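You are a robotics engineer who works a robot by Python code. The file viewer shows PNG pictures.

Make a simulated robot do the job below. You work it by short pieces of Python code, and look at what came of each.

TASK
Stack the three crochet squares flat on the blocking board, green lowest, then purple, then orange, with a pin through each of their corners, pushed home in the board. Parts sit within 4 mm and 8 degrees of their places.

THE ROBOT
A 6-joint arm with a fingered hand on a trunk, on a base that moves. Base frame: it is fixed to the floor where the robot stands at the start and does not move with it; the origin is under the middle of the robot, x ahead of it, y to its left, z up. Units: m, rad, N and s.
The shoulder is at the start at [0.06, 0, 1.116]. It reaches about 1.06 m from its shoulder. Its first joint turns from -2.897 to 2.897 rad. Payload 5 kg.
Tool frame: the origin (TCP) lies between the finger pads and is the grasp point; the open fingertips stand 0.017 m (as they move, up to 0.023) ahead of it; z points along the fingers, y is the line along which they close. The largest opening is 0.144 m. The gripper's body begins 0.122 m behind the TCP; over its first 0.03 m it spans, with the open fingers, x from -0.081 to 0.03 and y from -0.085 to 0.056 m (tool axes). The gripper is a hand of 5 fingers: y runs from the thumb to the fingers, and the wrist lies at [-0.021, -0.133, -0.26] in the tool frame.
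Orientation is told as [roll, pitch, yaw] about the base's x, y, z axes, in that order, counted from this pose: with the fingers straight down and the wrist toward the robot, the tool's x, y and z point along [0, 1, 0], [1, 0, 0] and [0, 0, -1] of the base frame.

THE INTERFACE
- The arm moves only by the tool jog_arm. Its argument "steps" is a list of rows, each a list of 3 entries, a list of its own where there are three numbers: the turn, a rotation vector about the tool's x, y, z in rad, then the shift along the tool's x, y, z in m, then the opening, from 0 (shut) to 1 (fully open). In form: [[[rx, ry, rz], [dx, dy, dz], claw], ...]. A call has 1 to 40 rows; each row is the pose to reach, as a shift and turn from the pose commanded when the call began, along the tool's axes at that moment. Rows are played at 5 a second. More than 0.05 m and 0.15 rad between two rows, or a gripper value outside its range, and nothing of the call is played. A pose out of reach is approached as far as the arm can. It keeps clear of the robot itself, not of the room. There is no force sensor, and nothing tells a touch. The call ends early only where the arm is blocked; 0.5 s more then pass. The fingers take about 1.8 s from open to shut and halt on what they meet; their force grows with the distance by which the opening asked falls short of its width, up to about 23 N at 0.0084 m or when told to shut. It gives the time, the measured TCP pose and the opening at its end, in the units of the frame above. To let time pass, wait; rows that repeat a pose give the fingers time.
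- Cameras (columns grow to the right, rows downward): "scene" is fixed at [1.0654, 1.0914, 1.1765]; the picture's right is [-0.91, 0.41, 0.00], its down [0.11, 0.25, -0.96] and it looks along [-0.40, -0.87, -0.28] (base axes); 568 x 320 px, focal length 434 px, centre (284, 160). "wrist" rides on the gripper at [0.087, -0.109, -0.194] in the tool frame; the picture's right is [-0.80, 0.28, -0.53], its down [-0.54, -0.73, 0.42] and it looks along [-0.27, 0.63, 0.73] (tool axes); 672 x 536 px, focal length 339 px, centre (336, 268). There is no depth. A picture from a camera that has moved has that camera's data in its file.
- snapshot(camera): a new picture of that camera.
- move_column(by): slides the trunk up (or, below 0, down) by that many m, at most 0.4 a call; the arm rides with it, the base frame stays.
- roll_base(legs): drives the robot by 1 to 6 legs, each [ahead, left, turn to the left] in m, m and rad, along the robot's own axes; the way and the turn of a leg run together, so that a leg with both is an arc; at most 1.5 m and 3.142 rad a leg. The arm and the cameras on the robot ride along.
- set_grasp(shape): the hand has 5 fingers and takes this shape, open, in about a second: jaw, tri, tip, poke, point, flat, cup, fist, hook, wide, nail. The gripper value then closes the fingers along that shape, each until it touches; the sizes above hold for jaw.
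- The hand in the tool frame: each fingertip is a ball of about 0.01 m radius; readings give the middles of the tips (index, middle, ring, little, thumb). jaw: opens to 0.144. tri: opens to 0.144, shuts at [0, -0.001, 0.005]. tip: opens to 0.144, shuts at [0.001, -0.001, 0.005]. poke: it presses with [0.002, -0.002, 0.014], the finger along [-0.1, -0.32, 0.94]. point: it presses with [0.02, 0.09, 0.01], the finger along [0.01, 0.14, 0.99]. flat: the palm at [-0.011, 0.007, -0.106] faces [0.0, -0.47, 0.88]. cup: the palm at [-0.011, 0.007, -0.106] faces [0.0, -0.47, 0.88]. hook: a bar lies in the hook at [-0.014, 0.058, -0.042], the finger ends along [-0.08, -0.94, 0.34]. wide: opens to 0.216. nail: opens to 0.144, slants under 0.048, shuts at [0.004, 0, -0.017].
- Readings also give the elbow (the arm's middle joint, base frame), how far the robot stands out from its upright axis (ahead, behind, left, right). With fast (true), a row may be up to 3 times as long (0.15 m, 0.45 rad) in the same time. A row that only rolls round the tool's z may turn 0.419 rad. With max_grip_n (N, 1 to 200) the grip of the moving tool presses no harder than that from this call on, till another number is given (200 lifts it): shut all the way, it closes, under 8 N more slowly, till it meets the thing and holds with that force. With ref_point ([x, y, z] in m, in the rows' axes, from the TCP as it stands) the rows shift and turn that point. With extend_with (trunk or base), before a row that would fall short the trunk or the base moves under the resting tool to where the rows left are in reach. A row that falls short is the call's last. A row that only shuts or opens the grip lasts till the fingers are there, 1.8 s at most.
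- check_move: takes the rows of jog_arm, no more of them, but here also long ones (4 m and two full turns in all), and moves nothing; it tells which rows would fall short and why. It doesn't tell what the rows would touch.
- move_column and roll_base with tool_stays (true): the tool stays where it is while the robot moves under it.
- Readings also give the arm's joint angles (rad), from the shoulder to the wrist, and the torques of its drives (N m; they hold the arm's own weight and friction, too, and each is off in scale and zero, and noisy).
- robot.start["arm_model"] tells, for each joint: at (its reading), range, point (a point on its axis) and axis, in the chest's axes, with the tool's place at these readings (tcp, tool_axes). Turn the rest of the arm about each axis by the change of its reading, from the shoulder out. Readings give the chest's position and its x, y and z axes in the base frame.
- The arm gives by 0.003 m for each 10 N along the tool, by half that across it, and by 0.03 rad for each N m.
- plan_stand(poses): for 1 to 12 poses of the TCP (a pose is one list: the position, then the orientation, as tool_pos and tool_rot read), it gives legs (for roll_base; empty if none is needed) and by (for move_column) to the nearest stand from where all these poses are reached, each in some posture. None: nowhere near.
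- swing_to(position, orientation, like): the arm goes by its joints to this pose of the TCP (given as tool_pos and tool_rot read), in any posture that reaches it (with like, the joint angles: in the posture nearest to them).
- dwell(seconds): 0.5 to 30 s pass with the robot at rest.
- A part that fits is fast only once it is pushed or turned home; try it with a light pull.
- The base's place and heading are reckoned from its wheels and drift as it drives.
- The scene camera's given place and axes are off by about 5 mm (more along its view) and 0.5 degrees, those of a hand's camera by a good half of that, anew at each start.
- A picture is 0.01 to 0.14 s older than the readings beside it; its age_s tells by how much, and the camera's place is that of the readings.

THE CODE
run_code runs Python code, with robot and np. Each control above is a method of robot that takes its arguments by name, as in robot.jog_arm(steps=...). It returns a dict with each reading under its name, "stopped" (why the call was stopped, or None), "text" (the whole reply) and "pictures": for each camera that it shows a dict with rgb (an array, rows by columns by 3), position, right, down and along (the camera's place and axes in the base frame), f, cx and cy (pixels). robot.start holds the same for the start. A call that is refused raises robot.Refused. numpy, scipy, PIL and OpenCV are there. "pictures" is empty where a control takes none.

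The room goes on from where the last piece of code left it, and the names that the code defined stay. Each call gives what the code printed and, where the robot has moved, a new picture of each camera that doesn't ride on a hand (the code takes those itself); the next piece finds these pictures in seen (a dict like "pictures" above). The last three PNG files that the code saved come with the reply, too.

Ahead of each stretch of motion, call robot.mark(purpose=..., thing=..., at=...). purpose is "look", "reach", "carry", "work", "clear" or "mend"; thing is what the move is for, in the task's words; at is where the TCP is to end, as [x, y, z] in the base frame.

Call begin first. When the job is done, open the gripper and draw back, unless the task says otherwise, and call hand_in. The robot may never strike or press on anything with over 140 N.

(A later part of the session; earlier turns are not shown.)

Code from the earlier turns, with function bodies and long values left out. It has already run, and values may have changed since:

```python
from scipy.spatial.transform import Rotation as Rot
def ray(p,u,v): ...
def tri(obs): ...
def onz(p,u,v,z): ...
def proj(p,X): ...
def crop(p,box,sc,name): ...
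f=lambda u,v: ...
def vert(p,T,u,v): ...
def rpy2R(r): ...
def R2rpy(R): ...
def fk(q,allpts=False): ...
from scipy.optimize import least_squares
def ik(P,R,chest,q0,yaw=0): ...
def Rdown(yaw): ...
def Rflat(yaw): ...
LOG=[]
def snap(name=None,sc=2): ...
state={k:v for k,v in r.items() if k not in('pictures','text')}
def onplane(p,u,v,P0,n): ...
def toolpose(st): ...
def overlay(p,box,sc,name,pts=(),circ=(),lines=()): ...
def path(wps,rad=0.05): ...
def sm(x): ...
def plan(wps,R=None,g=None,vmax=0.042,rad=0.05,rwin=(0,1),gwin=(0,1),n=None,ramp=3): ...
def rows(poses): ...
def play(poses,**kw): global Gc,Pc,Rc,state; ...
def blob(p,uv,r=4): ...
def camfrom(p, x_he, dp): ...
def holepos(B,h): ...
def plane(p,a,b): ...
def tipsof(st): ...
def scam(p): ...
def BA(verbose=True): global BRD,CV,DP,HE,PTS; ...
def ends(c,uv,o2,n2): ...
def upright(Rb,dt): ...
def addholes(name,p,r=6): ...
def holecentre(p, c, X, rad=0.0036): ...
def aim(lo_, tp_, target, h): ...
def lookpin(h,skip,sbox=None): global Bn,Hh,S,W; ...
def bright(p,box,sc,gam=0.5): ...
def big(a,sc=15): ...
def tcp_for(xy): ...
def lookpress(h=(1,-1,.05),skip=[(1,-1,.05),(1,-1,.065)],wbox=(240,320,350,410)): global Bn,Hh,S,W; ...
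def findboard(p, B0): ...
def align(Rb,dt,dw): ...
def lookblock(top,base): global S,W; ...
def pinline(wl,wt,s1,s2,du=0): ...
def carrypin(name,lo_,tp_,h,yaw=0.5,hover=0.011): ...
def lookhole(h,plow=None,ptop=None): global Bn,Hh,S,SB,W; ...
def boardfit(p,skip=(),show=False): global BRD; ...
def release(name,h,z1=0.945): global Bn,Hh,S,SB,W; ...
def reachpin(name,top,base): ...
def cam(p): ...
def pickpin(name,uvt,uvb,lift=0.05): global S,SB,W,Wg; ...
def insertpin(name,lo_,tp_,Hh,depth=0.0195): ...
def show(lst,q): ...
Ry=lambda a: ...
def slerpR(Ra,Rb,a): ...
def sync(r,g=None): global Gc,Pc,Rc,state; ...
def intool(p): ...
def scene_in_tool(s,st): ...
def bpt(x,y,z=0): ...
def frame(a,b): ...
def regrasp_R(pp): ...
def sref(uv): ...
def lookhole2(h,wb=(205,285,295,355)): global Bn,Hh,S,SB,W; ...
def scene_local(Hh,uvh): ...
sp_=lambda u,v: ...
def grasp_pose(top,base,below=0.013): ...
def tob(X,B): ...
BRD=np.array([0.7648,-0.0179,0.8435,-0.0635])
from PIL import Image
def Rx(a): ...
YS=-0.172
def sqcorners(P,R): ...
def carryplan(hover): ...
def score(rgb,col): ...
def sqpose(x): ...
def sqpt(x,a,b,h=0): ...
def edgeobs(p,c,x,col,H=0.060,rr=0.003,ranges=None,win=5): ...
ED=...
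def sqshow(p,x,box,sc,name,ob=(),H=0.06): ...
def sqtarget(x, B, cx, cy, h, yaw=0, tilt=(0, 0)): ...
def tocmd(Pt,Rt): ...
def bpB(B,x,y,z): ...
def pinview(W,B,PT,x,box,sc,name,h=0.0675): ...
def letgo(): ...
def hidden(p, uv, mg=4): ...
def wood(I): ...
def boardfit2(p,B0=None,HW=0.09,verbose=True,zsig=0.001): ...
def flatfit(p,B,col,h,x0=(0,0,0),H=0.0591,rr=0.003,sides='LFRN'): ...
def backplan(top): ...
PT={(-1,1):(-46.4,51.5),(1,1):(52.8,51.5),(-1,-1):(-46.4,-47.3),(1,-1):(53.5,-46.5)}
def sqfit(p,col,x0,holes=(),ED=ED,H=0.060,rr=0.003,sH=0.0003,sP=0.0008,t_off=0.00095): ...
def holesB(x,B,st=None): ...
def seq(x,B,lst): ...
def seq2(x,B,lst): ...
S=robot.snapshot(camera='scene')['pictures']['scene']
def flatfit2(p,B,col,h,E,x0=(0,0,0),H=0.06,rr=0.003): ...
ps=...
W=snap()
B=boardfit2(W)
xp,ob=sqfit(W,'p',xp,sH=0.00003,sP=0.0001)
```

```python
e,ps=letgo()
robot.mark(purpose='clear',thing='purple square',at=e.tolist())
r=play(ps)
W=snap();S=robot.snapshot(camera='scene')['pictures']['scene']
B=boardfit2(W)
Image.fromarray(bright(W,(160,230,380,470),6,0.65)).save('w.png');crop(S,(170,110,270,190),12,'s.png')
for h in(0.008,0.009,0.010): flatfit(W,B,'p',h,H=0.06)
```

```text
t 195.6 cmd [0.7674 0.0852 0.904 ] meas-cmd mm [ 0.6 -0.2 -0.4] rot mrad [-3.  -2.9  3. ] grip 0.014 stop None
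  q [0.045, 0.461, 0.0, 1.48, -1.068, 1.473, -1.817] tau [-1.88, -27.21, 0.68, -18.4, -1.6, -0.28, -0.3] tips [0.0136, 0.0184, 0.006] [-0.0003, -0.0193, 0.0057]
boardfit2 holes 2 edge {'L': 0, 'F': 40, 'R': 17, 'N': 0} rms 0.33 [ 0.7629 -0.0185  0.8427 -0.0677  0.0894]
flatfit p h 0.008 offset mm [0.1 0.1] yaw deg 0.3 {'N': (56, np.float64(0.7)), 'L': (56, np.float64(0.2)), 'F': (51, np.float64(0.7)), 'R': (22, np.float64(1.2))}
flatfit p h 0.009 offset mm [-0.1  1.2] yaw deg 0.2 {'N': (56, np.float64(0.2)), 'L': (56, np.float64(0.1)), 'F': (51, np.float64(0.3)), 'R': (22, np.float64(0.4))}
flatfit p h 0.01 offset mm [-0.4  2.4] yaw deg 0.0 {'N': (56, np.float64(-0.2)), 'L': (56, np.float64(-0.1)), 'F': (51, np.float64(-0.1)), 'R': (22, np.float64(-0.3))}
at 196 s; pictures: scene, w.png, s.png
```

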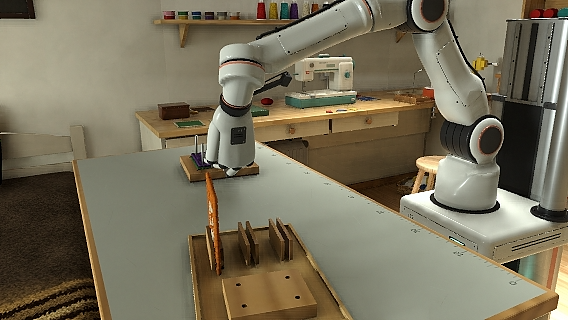

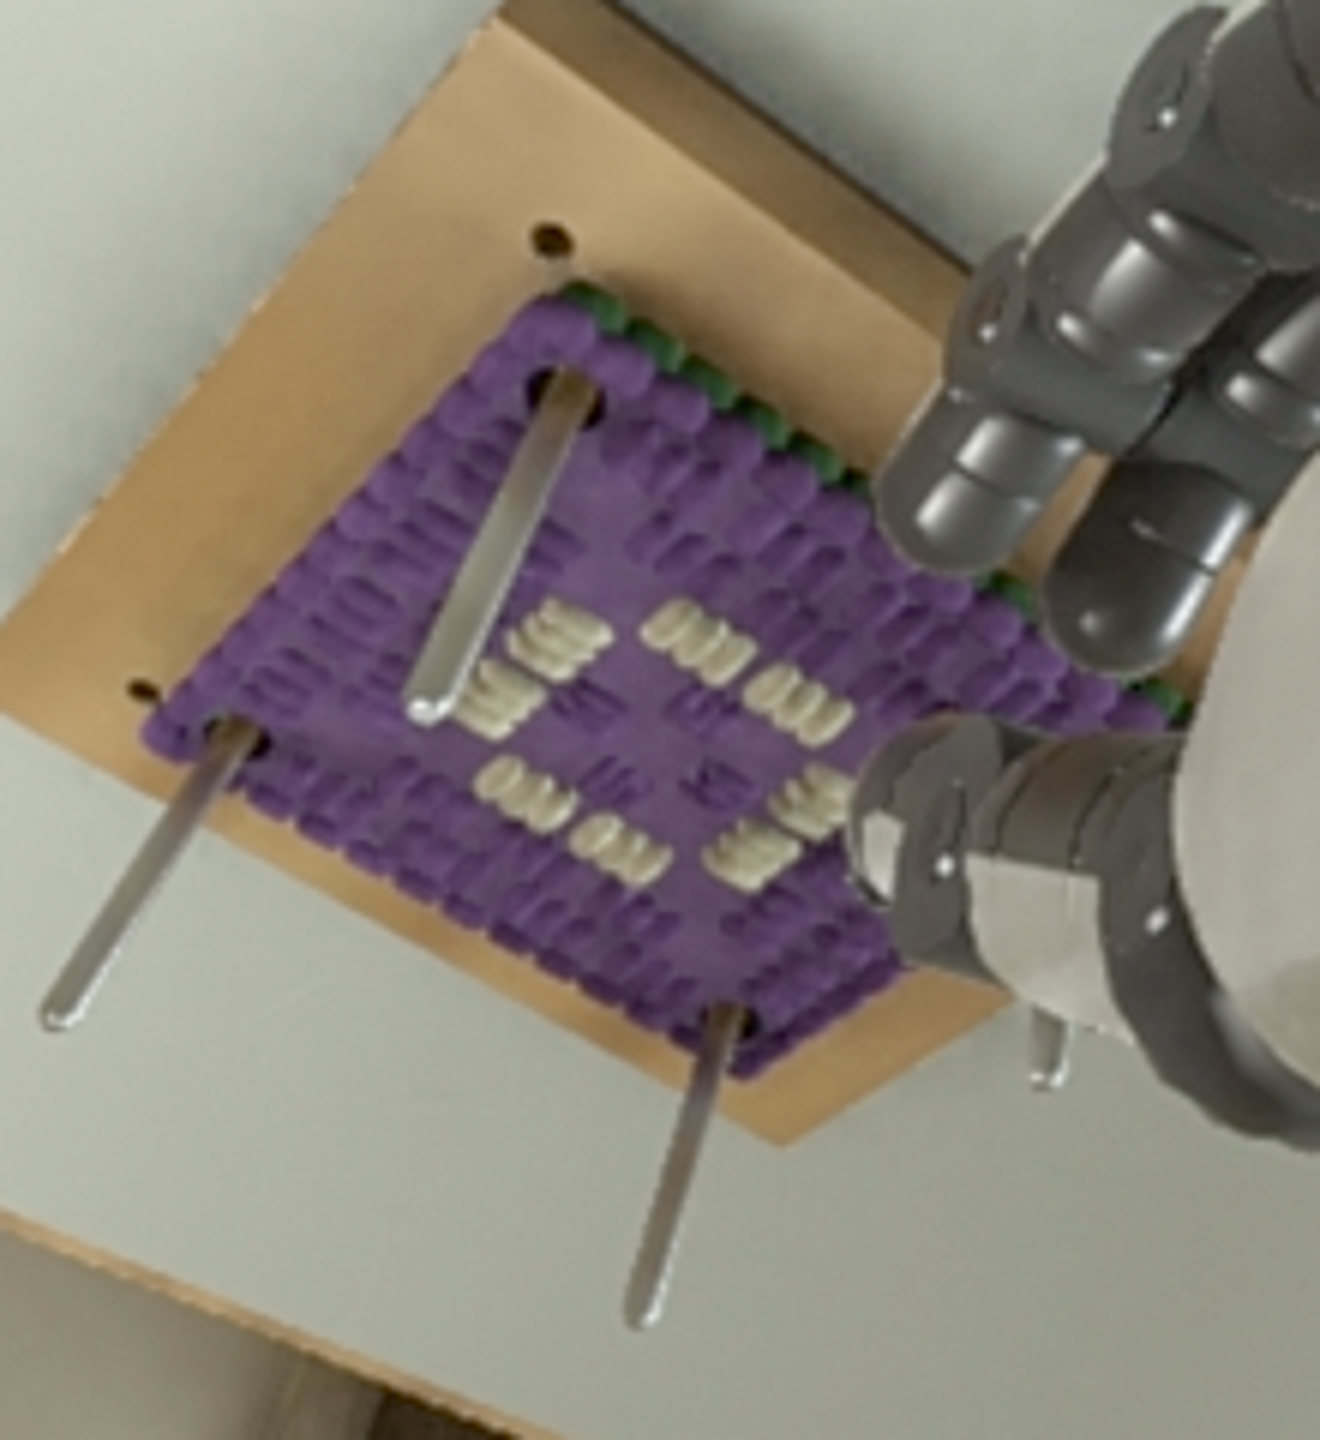

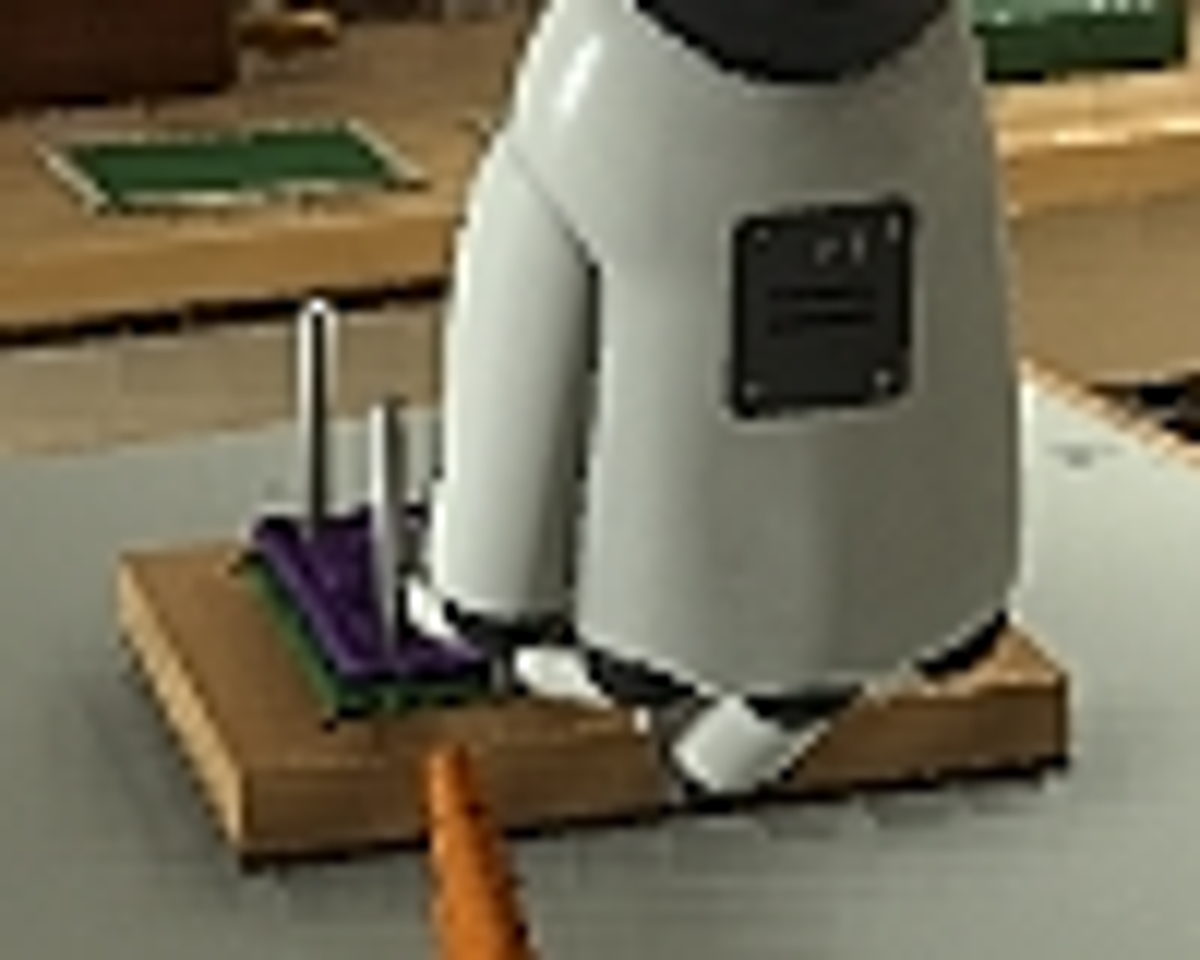

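```python
cW=cam(W);Wp,Bp=W,B
tops={(-1,1):(430,707),(-1,-1):(62,1015),(1,-1):(641,1316),(1,1):(1046,1075)}
for k,(u,v) in tops.items(): print(k,[(tob(onz(cW,160+u/6,230+v/6,B[2]+h),B)*1e3).round(1) for h in(0.066,0.067)])
# orange top-edge middle from its near corner
om=np.array([0.9163,0.5195])-0.060*np.array([np.sin(-YS),np.cos(YS)]);print(om)
gp,Rg,ps=backplan((om[0]+0.0003,om[1]+0.0005))
print(robot.check_move(steps=rows(ps))['text'])
for P,R,g in ps[::2]:
    pts={'tip':P+R@[0,0.03,0.015],'pip':P+R@[-0.013,0.07,-0.04]}
    print(P.round(3),{k:v.round(3).tolist() for k,v in pts.items()})
robot.mark(purpose='reach',thing='orange square',at=gp.tolist())
r=play(ps+[(gp,Rg,0.18),(gp,Rg,0.0)],max_grip_n=12)
print(state['fingertips'])
W=snap();S=robot.snapshot(camera='scene')['pictures']['scene']
Image.fromarray(bright(W,(0,0,672,536),2,0.6)).save('w.png')
crop(S,(170,110,330,290),6,'s.png')
```

```text
(-1, 1) [array([-48.8,  50.2,  66. ]), array([-49.1,  51.5,  67. ])]
(-1, -1) [array([-53.2, -44.5,  66. ]), array([-53.5, -42.7,  67. ])]
(1, -1) [array([ 46.5, -44.8,  66. ]), array([ 45.6, -43. ,  67. ])]
(1, 1) [array([47.2, 51.1, 66. ]), array([46.3, 52.4, 67. ])]
[0.906  0.4604]
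every row is in reach
fingertips at the last pose, as now bent (base frame): [[0.928, 0.471, 0.941], [0.922, 0.447, 0.942], [0.884, 0.429, 1.024], [0.879, 0.415, 1.032], [0.889, 0.465, 0.939]]
[0.768 0.088 0.908] {'tip': [0.768, 0.084, 0.874], 'pip': [0.78, 0.148, 0.854]}
[0.769 0.103 0.926] {'tip': [0.769, 0.099, 0.893], 'pip': [0.784, 0.164, 0.874]}
[0.772 0.129 0.954] {'tip': [0.776, 0.127, 0.92], 'pip': [0.8, 0.191, 0.908]}
[0.787 0.158 0.972] {'tip': [0.795, 0.159, 0.939], 'pip': [0.829, 0.219, 0.937]}
[0.809 0.188 0.982] {'tip': [0.821, 0.19, 0.951], 'pip': [0.865, 0.243, 0.96]}
[0.831 0.217 0.992] {'tip': [0.848, 0.221, 0.963], 'pip': [0.898, 0.262, 0.986]}
[0.852 0.247 1.002] {'tip': [0.874, 0.25, 0.977], 'pip': [0.927, 0.278, 1.012]}
[0.874 0.276 1.012] {'tip': [0.9, 0.278, 0.991], 'pip': [0.95, 0.291, 1.036]}
[0.89  0.309 1.019] {'tip': [0.918, 0.309, 1.002], 'pip': [0.963, 0.308, 1.054]}
[0.896 0.347 1.021] {'tip': [0.926, 0.343, 1.007], 'pip': [0.964, 0.332, 1.064]}
[0.899 0.384 1.023] {'tip': [0.93, 0.379, 1.01], 'pip': [0.962, 0.36, 1.069]}
[0.903 0.422 1.024] {'tip': [0.933, 0.417, 1.012], 'pip': [0.966, 0.398, 1.07]}
[0.906 0.456 1.011] {'tip': [0.937, 0.45, 0.999], 'pip': [0.969, 0.432, 1.058]}
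[0.906 0.461 0.974] {'tip': [0.937, 0.456, 0.962], 'pip': [0.969, 0.437, 1.021]}
[0.906 0.461 0.951] {'tip': [0.937, 0.456, 0.938], 'pip': [0.969, 0.437, 0.997]}
t 203.9 cmd [0.9063 0.4609 0.946 ] meas-cmd mm [1.3 2.2 0.8] rot mrad [-2.1 -0.6  1.8] grip 0.0 stop None
  q [-0.271, 0.36, 0.0, 1.428, -0.674, 0.838, 0.469] tau [-0.65, -27.35, 0.75, -20.91, -1.07, -1.89, -0.13] tips [0.0137, 0.0087, 0.0056] [-0.0003, -0.0141, 0.0049]
[[0.0137, 0.0087, 0.0056], [-0.0119, 0.0086, 0.006], [-0.035, -0.0078, -0.0902], [-0.0509, -0.0089, -0.0985], [-0.0003, -0.0141, 0.0049]]
at 204 s; pictures: scene, w.png, s.png
```

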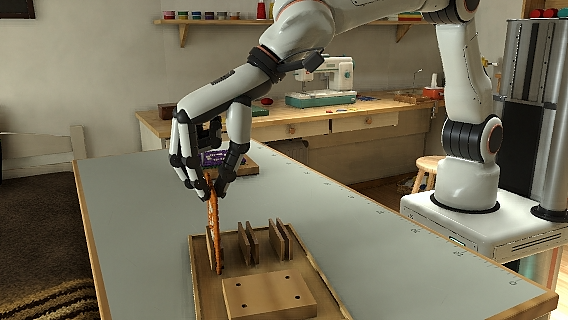

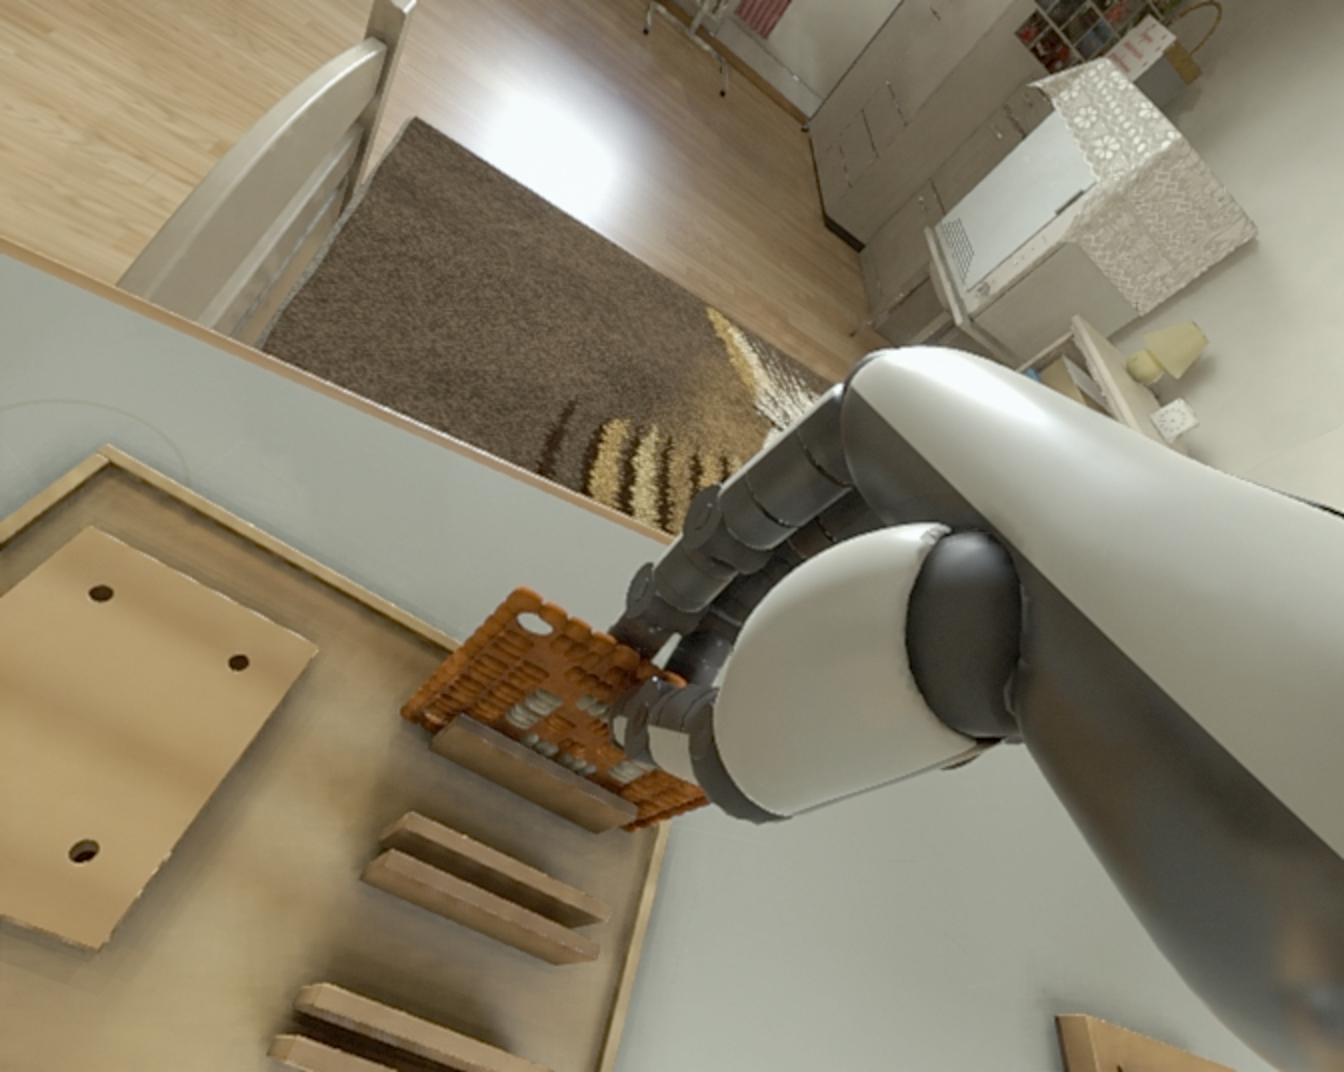

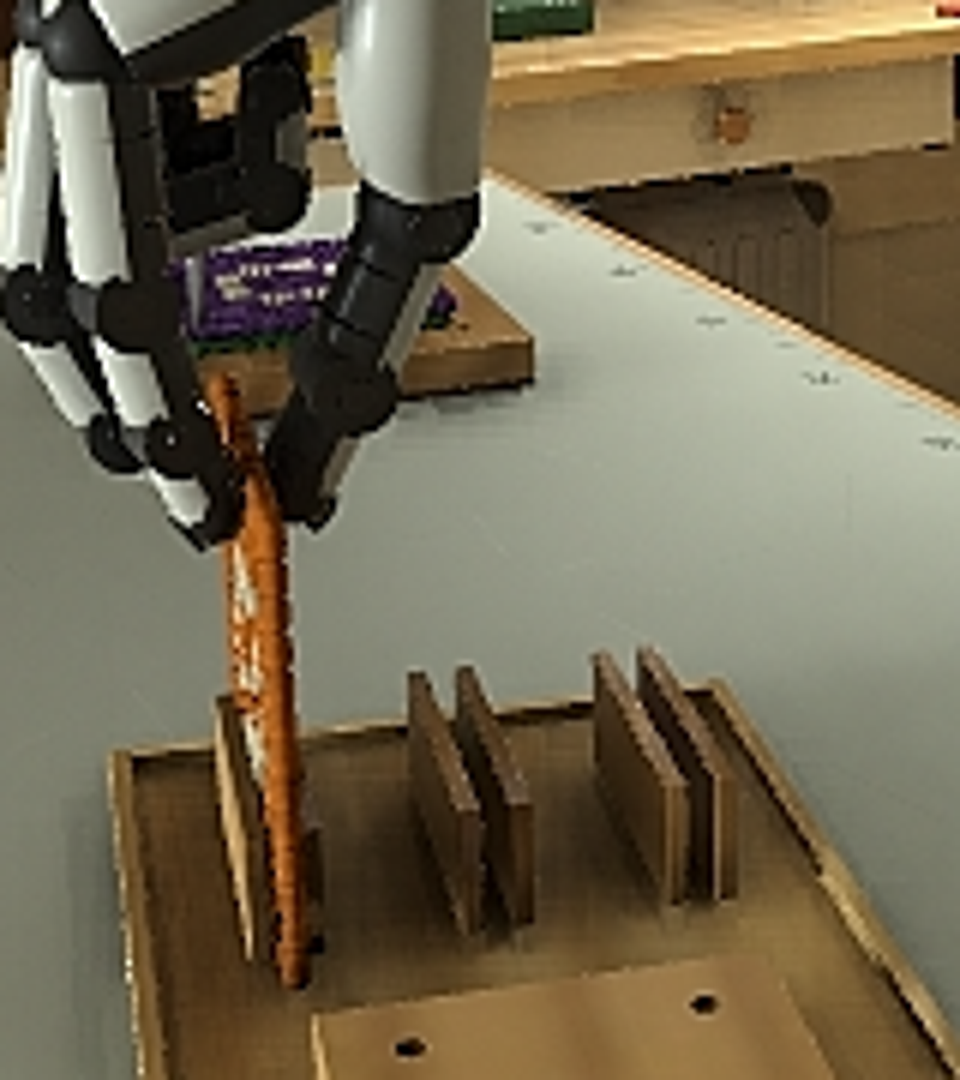

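```python
xo0=np.array([-0.002,-0.005,0.057,0.065,0,0.0])
Pt,Rf=sqtarget(xo0,BRD,-0.003,0.003,0.090,tilt=(0.07,0))
hover=Pt-[0.0015,0,0.0005]
ps=carryplan(hover);print(len(ps),robot.check_move(steps=rows(ps))['text'])
print(min(np.array(sqcorners(P,R))[:,2].min() for P,R,g in ps if np.array(sqcorners(P,R))[:,1].min()<0.06))
robot.mark(purpose='carry',thing='orange square',at=[float(hover[0]),float(hover[1]),0.90])
r=play(ps)
print(state['fingertips'])
W=snap();S=robot.snapshot(camera='scene')['pictures']['scene']
B=boardfit2(W)
xo,ob=sqfit(W,'o',xo0,sH=0.00003,sP=0.0001);xo,ob=sqfit(W,'o',xo,sH=0.00003,sP=0.0001);print(holesB(xo,B))
sqshow(W,xo,(190,255,360,425),8,'w.png',ob)
crop(S,(170,110,270,190),12,'s.png')
```

```text
35 every row is in reach
fingertips at the last pose, as now bent (base frame): [[0.75, 0.039, 0.926], [0.775, 0.037, 0.926], [0.804, 0.129, 0.956], [0.82, 0.135, 0.958], [0.763, 0.036, 0.949]]
0.9303189633868769
t 211.6 cmd [0.7621 0.0425 0.9357] meas-cmd mm [1.1 0.9 0.9] rot mrad [-3.1  1.3 -0.2] grip 0.0 stop None
  q [0.059, 0.501, 0.0, 1.447, -1.292, 1.569, -1.752] tau [-1.35, -28.04, 0.95, -18.25, -2.17, -0.51, -0.3] tips [0.0133, 0.0074, 0.0061] [-0.0003, -0.0141, 0.0049]
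[[0.0133, 0.0074, 0.0061], [-0.0121, 0.0089, 0.0044], [-0.0359, -0.0055, -0.0935], [-0.0529, -0.0081, -0.1001], [-0.0003, -0.0141, 0.0049]]
boardfit2 holes 2 edge {'L': 0, 'F': 9, 'R': 0, 'N': 0} rms 0.22 [ 0.7641 -0.0179  0.8428 -0.0657  0.0897]
sqfit n 161 rms 1.23 x [-0.0033 -0.0018  0.0621  0.0496  0.0121 -0.0408] H 0.0599 pinch off mm -2.9
sqfit n 161 rms 1.24 x [-0.0033 -0.0018  0.0621  0.0496  0.0122 -0.041 ] H 0.0599 pinch off mm -2.9
[[-51.0, 49.5, 93.7], [-51.9, -50.1, 85.6], [48.9, 48.9, 89.4], [48.0, -50.7, 81.2]]
at 212 s; pictures: scene, w.png, s.png
```

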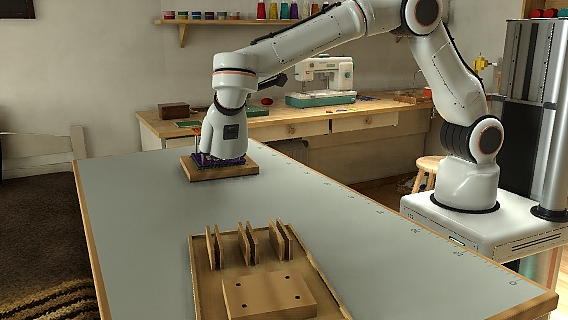

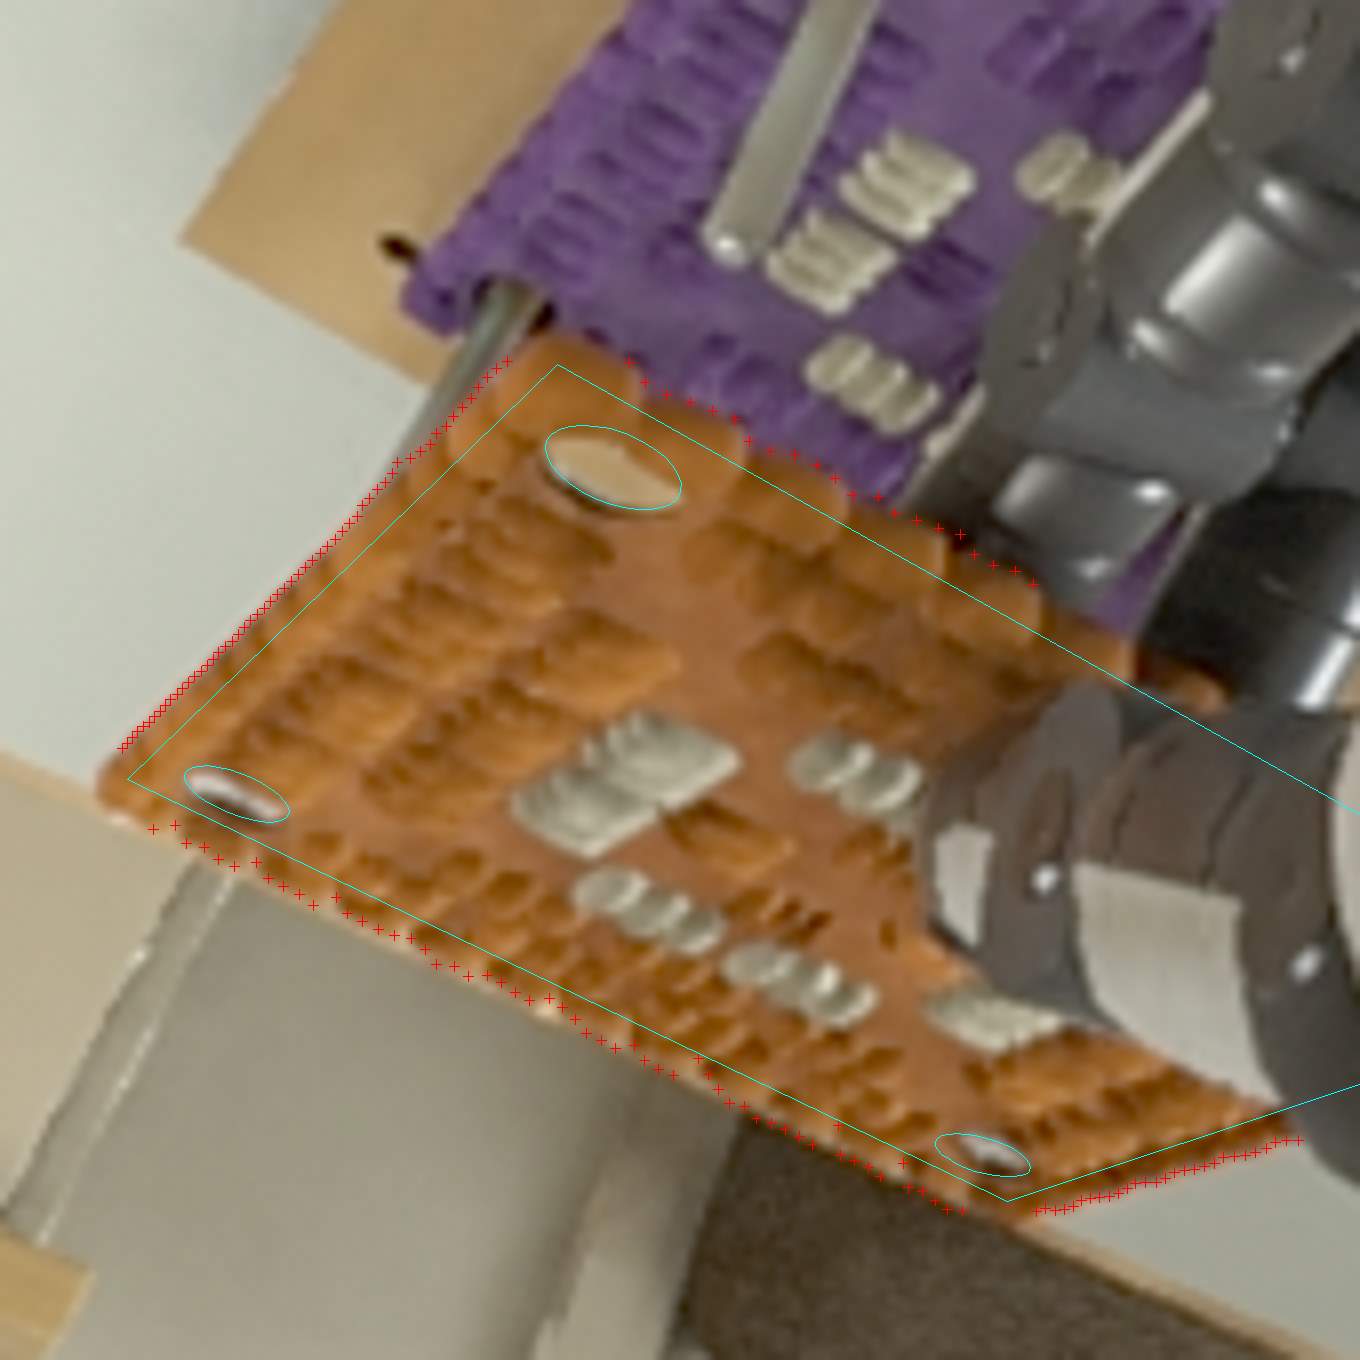

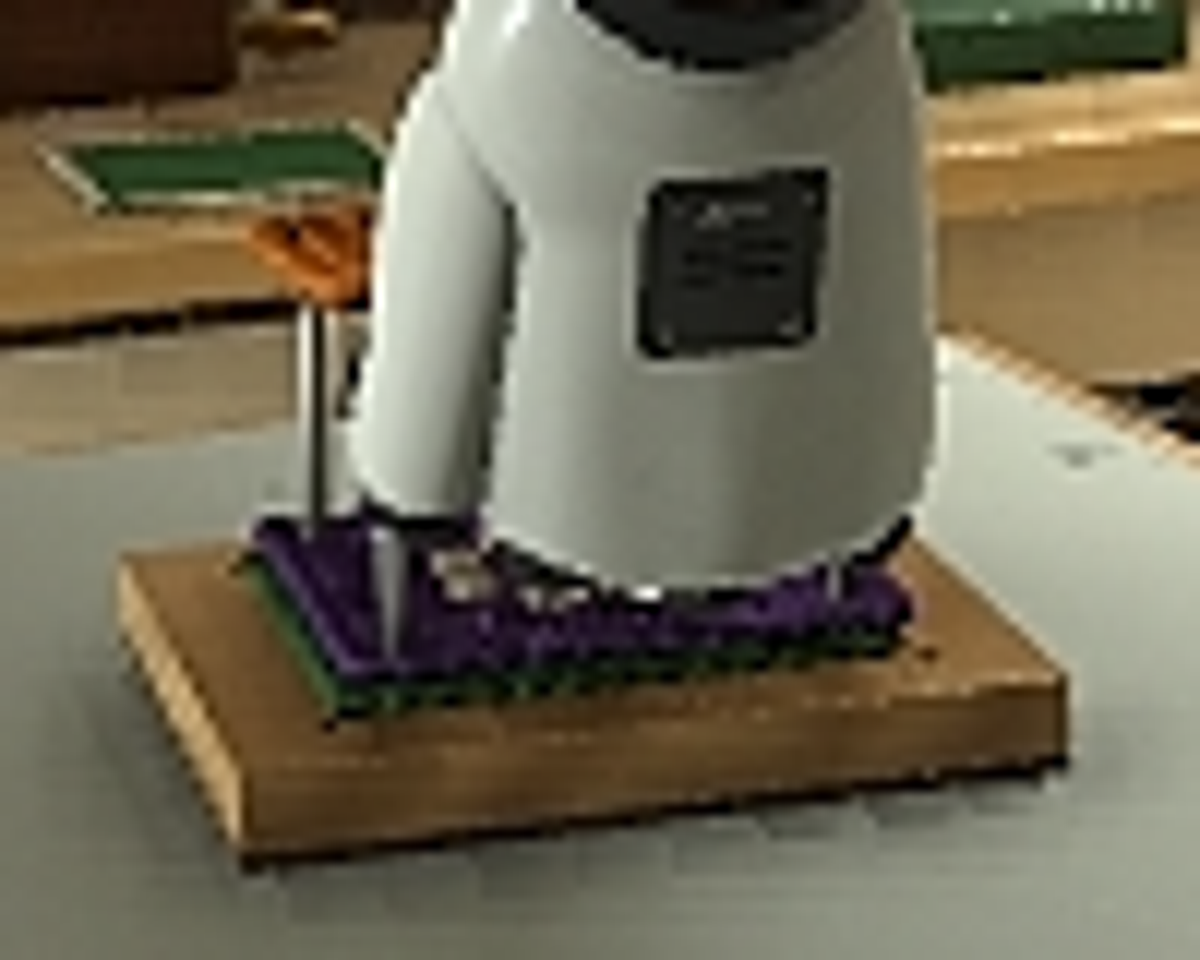

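```python
xo1,ob=sqfit(W,'o',xo0,sH=0.003,sP=0.00002);xo1,ob=sqfit(W,'o',xo1,sH=0.003,sP=0.00002);print(holesB(xo1,B))
hs=[((1,-1),(190+613/8,255+470/8)),((1,1),(190+237/8,255+795/8)),((-1,1),(190+985/8,255+1157/8))]
cW=cam(W);print('pin',[(tob(onz(cW,190+735/8,255+245/8,B[2]+h),B)*1e3).round(1) for h in(0.066,0.067)])
P,R=toolpose(state);cS=scam(S)
overlay(cS,(180,115,220,155),28,'s.png',lines=[[P+R@sqpt(x,a*.06,b*.06) for a,b in((1,1),(1,-1),(-1,-1),(-1,1),(1,1))] for x in(xo,xo1)],pts=[P+R@sqpt(xo1,-.05,.05),bpB(B,0.0465,-0.0465,0.0675)])
sqshow(W,xo1,(190,255,360,425),8,'w.png',ob)
```

```text
sqfit n 161 rms 0.77 x [-0.0006 -0.0046  0.0556  0.0517  0.0117 -0.0368] H 0.0579 pinch off mm 0.0
sqfit n 161 rms 0.77 x [-0.0006 -0.0046  0.0557  0.0516  0.0116 -0.0368] H 0.0579 pinch off mm 0.0
[[-53.7, 55.5, 97.0], [-54.5, -44.2, 89.0], [46.3, 54.9, 93.1], [45.4, -44.8, 85.1]]
pin [array([-49.5,  49.7,  66. ]), array([-49.8,  50.9,  67. ])]
at 212 s; pictures: s.png, w.png
```

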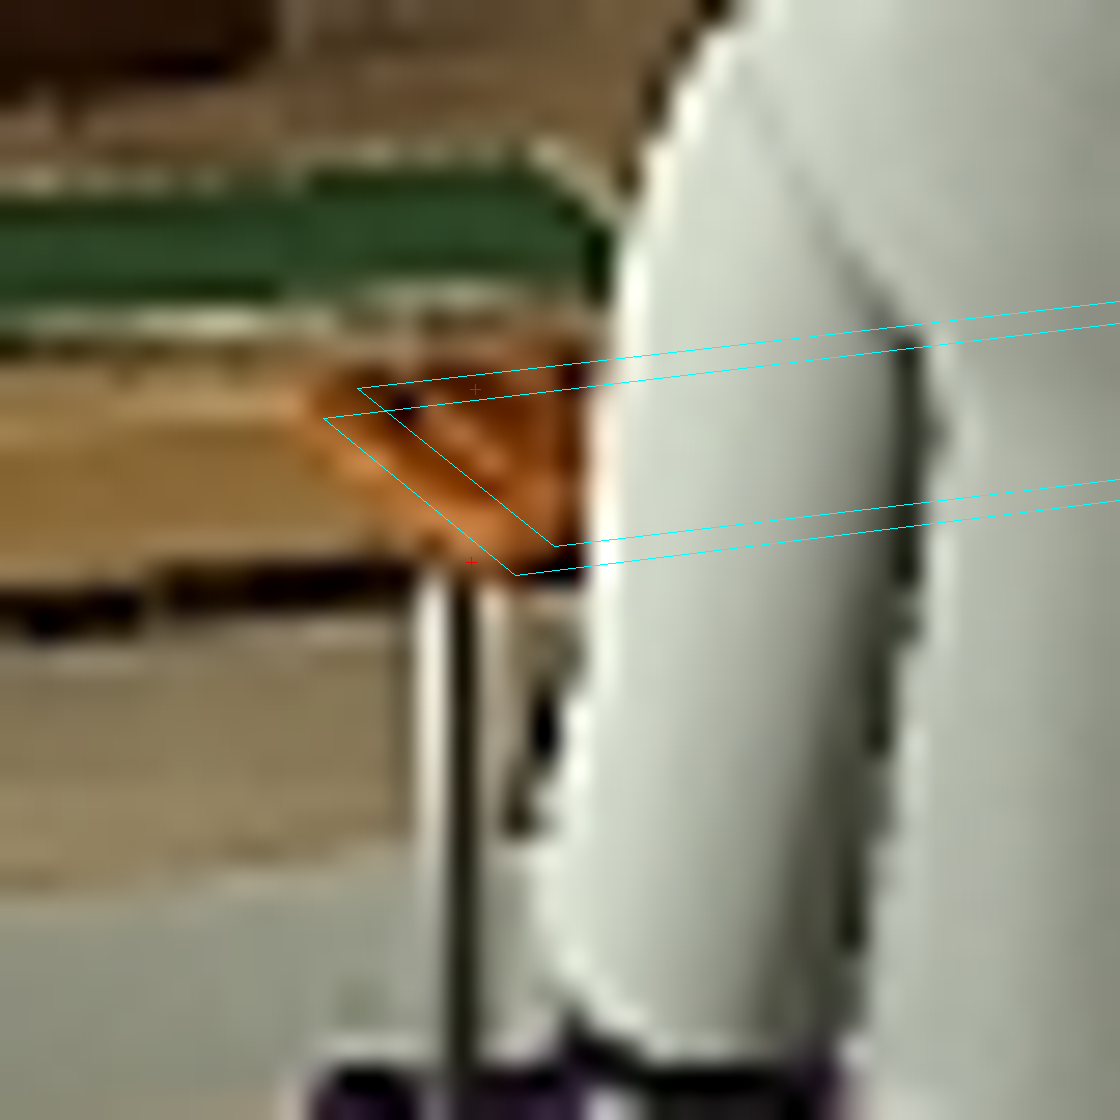

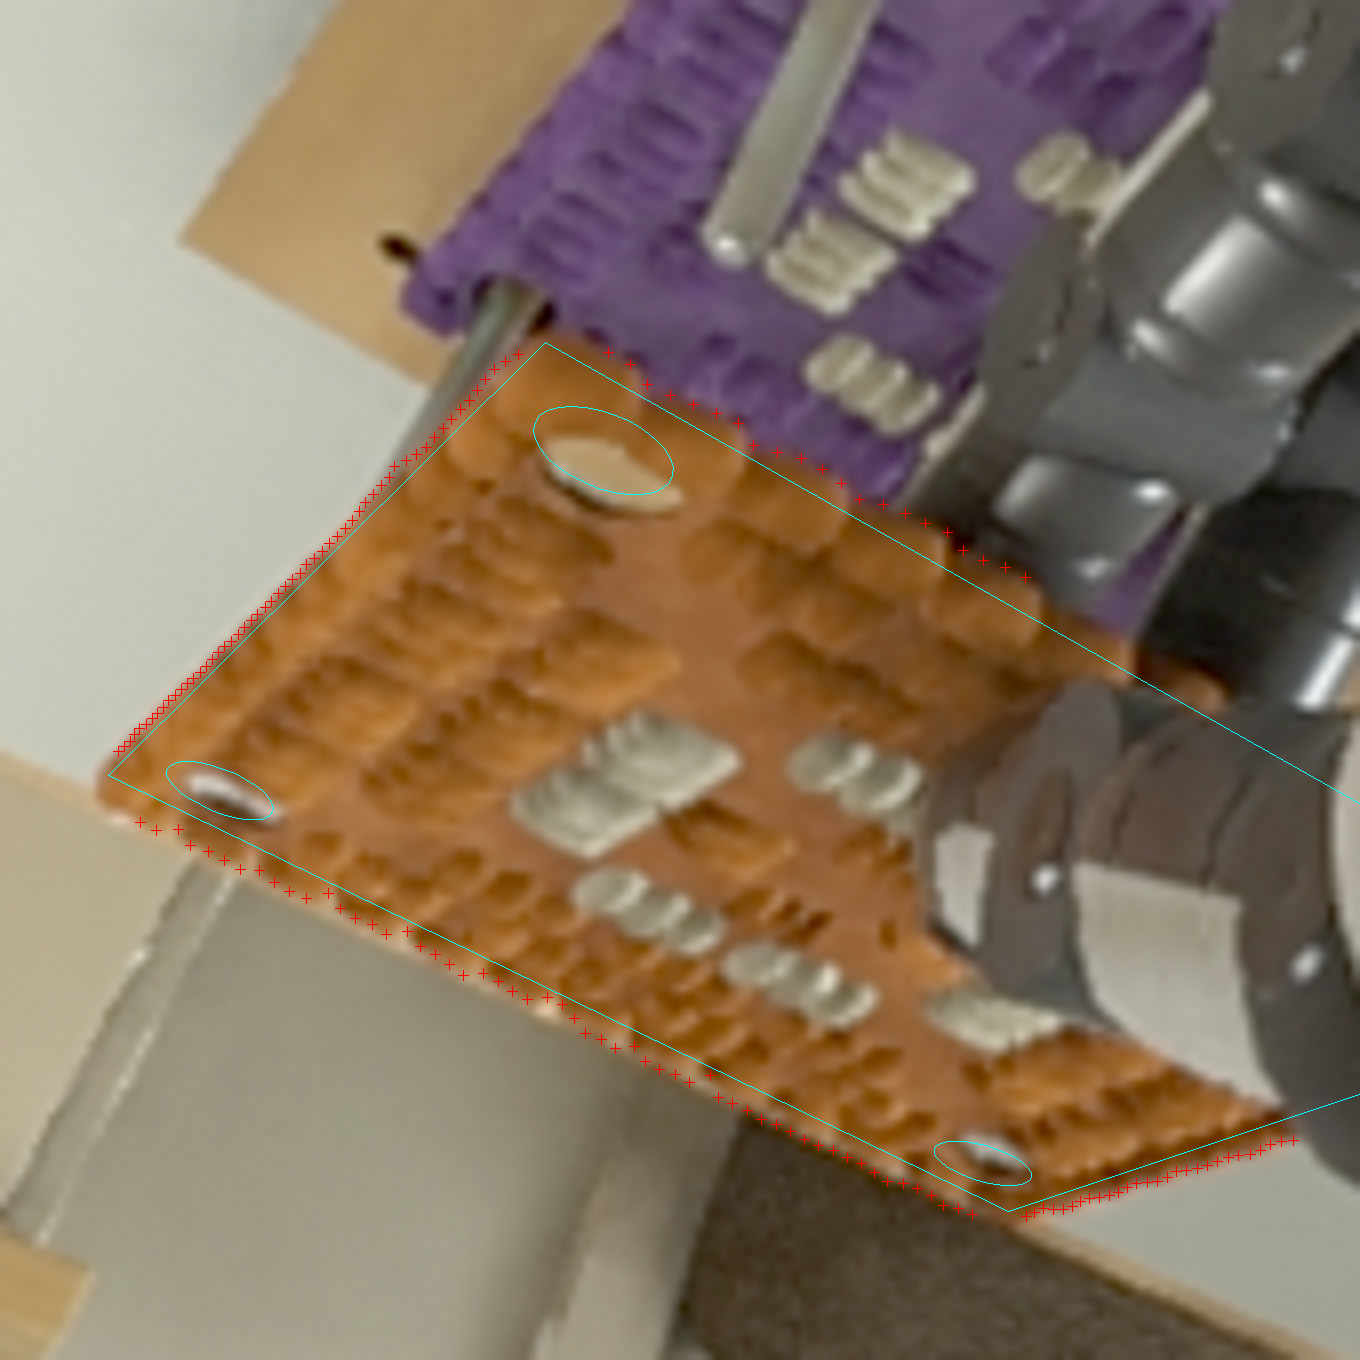

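```python
idx_=[i for i,p in enumerate(LOG) if p['state']['tool_pos'][1]>0.44 and p['state']['clock']>150]
print(idx_,[LOG[i]['state']['clock'] for i in idx_],len(LOG))
W1,W2,W3,W4=[LOG[i] for i in idx_]
c1,c2,c3,c4=[cam(w) for w in (W1,W2,W3,W4)]
# near-top hole of orange
obsA=[(c1,135+655/5,245+155/5),(c2,160+655/5,220+165/5),(c3,623/2,427/2),(c4,535/2,622/2)]
for sub in([0,1,2],[0,1,2,3],[1,2],[0,2]):
    X,res=tri([obsA[i] for i in sub]);print(sub,X.round(4),np.round(res,4))
n_=np.array([np.cos(YS),np.sin(YS),0]);X0=tri(obsA[:3])[0]
print('far-top',onplane(c1,135+1112/5,245+450/5,X0,n_).round(4),'near-bottom',onplane(c3,530/2,536/2,X0,n_).round(4),onplane(c2,160+400/5,220+422/5,X0,n_).round(4))
P4,R4=toolpose(W4['state']);print('in tool',(R4.T@(X0-P4)).round(4),'xo',sqpt(xo,.05,-.05).round(4),'xo1',sqpt(xo1,.0483,-.0483).round(4))
xr,ob=sqfit(W4,'o',xo0,sH=0.00003,sP=0.01,ED={'near':ED['near'],'left':(ED['left'][0],(-0.055,0.0))}) if 0 else (None,None)
im=np.hstack([bright(w,(190,270,370,430),4,0.6) for w in (W4,W)]);Image.fromarray(im).save('w.png')
```

```text
[54, 55, 61, 69] [153.8, 157.0, 178.3, 203.9] 71
[0, 1, 2] [0.9121 0.5108 0.9419] [0.0006 0.0007 0.0003]
[0, 1, 2, 3] [0.9136 0.5102 0.9404] [0.0008 0.0007 0.0002 0.0003]
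[1, 2] [0.9167 0.5088 0.9375] [0.0002 0.0002]
[0, 2] [0.9119 0.511  0.9417] [0.0003 0.0003]
far-top [0.8952 0.4134 0.941 ] near-bottom [0.912  0.5104 0.8429] [0.9125 0.5133 0.844 ]
in tool [ 0.0477 -0.0041  0.0045] xo [ 0.0461 -0.0014  0.0115] xo1 [ 0.0471 -0.0039  0.0068]
at 212 s; pictures: w.png
```

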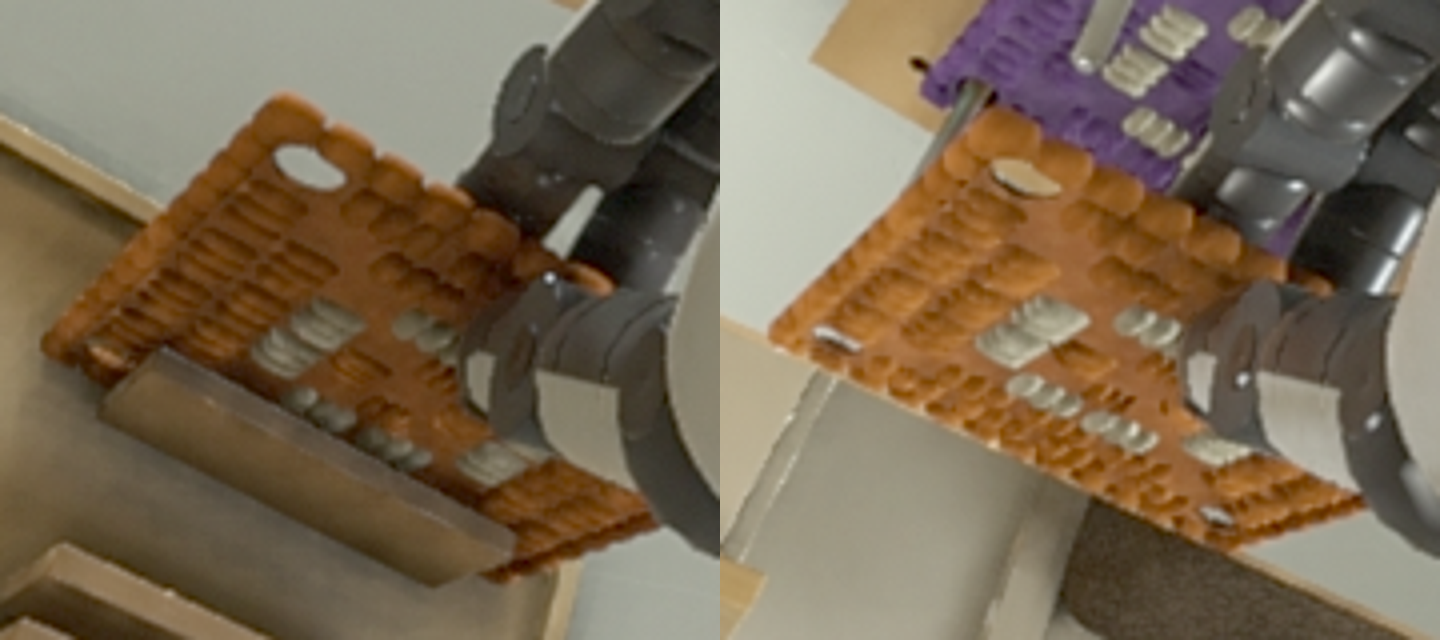

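```python
xo=0.6*xo+0.4*xo1;print(holesB(xo,B))
def ofit(W,x):
    xa,ob=sqfit(W,'o',x,sH=0.00003,sP=0.01);xa,ob=sqfit(W,'o',xa,sH=0.00003,sP=0.01)
    return xa,ob
ps=seq2(xo,B,[(-3.3,3.0,87,0,0.10,0.02),(-3.3,3.0,82,0,0.12,0),(-3.3,3.0,79,0,0.12,0),(-3.3,3.0,75,0,0.12,0),(-3.3,3.0,71,0,0.12,0),(-3.3,3.0,68,0,0.12,0)])
r=play(ps)
print(state['fingertips'])
W=snap();S=robot.snapshot(camera='scene')['pictures']['scene']
B=boardfit2(W);print('assumed',holesB(xo,B))
xa,ob=ofit(W,xo);print('H fit',holesB(xa,B))
PT={(-1,1):(-49.2,50.5),(1,1):(47.2,51.5),(-1,-1):(-53.2,-46.4),(1,-1):(46.5,-46.7)}
pinview(W,B,PT,xa,(190,230,360,425),7,'w.png')
crop(S,(170,110,270,190),12,'s.png')
```

```text
[[-52.1, 51.9, 95.1], [-53.0, -47.8, 86.9], [47.8, 51.3, 90.9], [46.9, -48.3, 82.8]]
t 213.0 cmd [0.7609 0.0435 0.917 ] meas-cmd mm [ 1.  -0.7  0. ] rot mrad [ 1.3 -0.7  3. ] grip 0.0 stop None
  q [0.07, 0.48, 0.0, 1.496, -1.23, 1.473, -1.684] tau [-1.11, -27.89, 0.58, -17.77, -2.16, -0.41, -0.22] tips [0.0133, 0.0074, 0.0061] [-0.0003, -0.0141, 0.0049]
[[0.0133, 0.0074, 0.0061], [-0.0121, 0.0089, 0.0044], [-0.0359, -0.0055, -0.0935], [-0.0529, -0.0081, -0.1001], [-0.0003, -0.0141, 0.0049]]
boardfit2 holes 2 edge {'L': 0, 'F': 10, 'R': 0, 'N': 0} rms 0.42 [ 0.7636 -0.0186  0.8422 -0.0633  0.0895]
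assumed [[-52.7, 51.7, 73.6], [-52.6, -47.6, 61.1], [47.3, 51.8, 73.7], [47.4, -47.5, 61.3]]
sqfit n 156 rms 0.78 x [-0.0028 -0.0027  0.0587  0.0421  0.0078 -0.0525] H 0.06 pinch off mm -1.4
sqfit n 156 rms 0.79 x [-0.0028 -0.0027  0.0588  0.0422  0.0078 -0.0523] H 0.06 pinch off mm -1.4
H fit [[-52.4, 52.0, 74.5], [-51.8, -47.1, 61.2], [47.6, 52.7, 73.4], [48.2, -46.4, 60.2]]
at 213 s; pictures: scene, w.png, s.png
```

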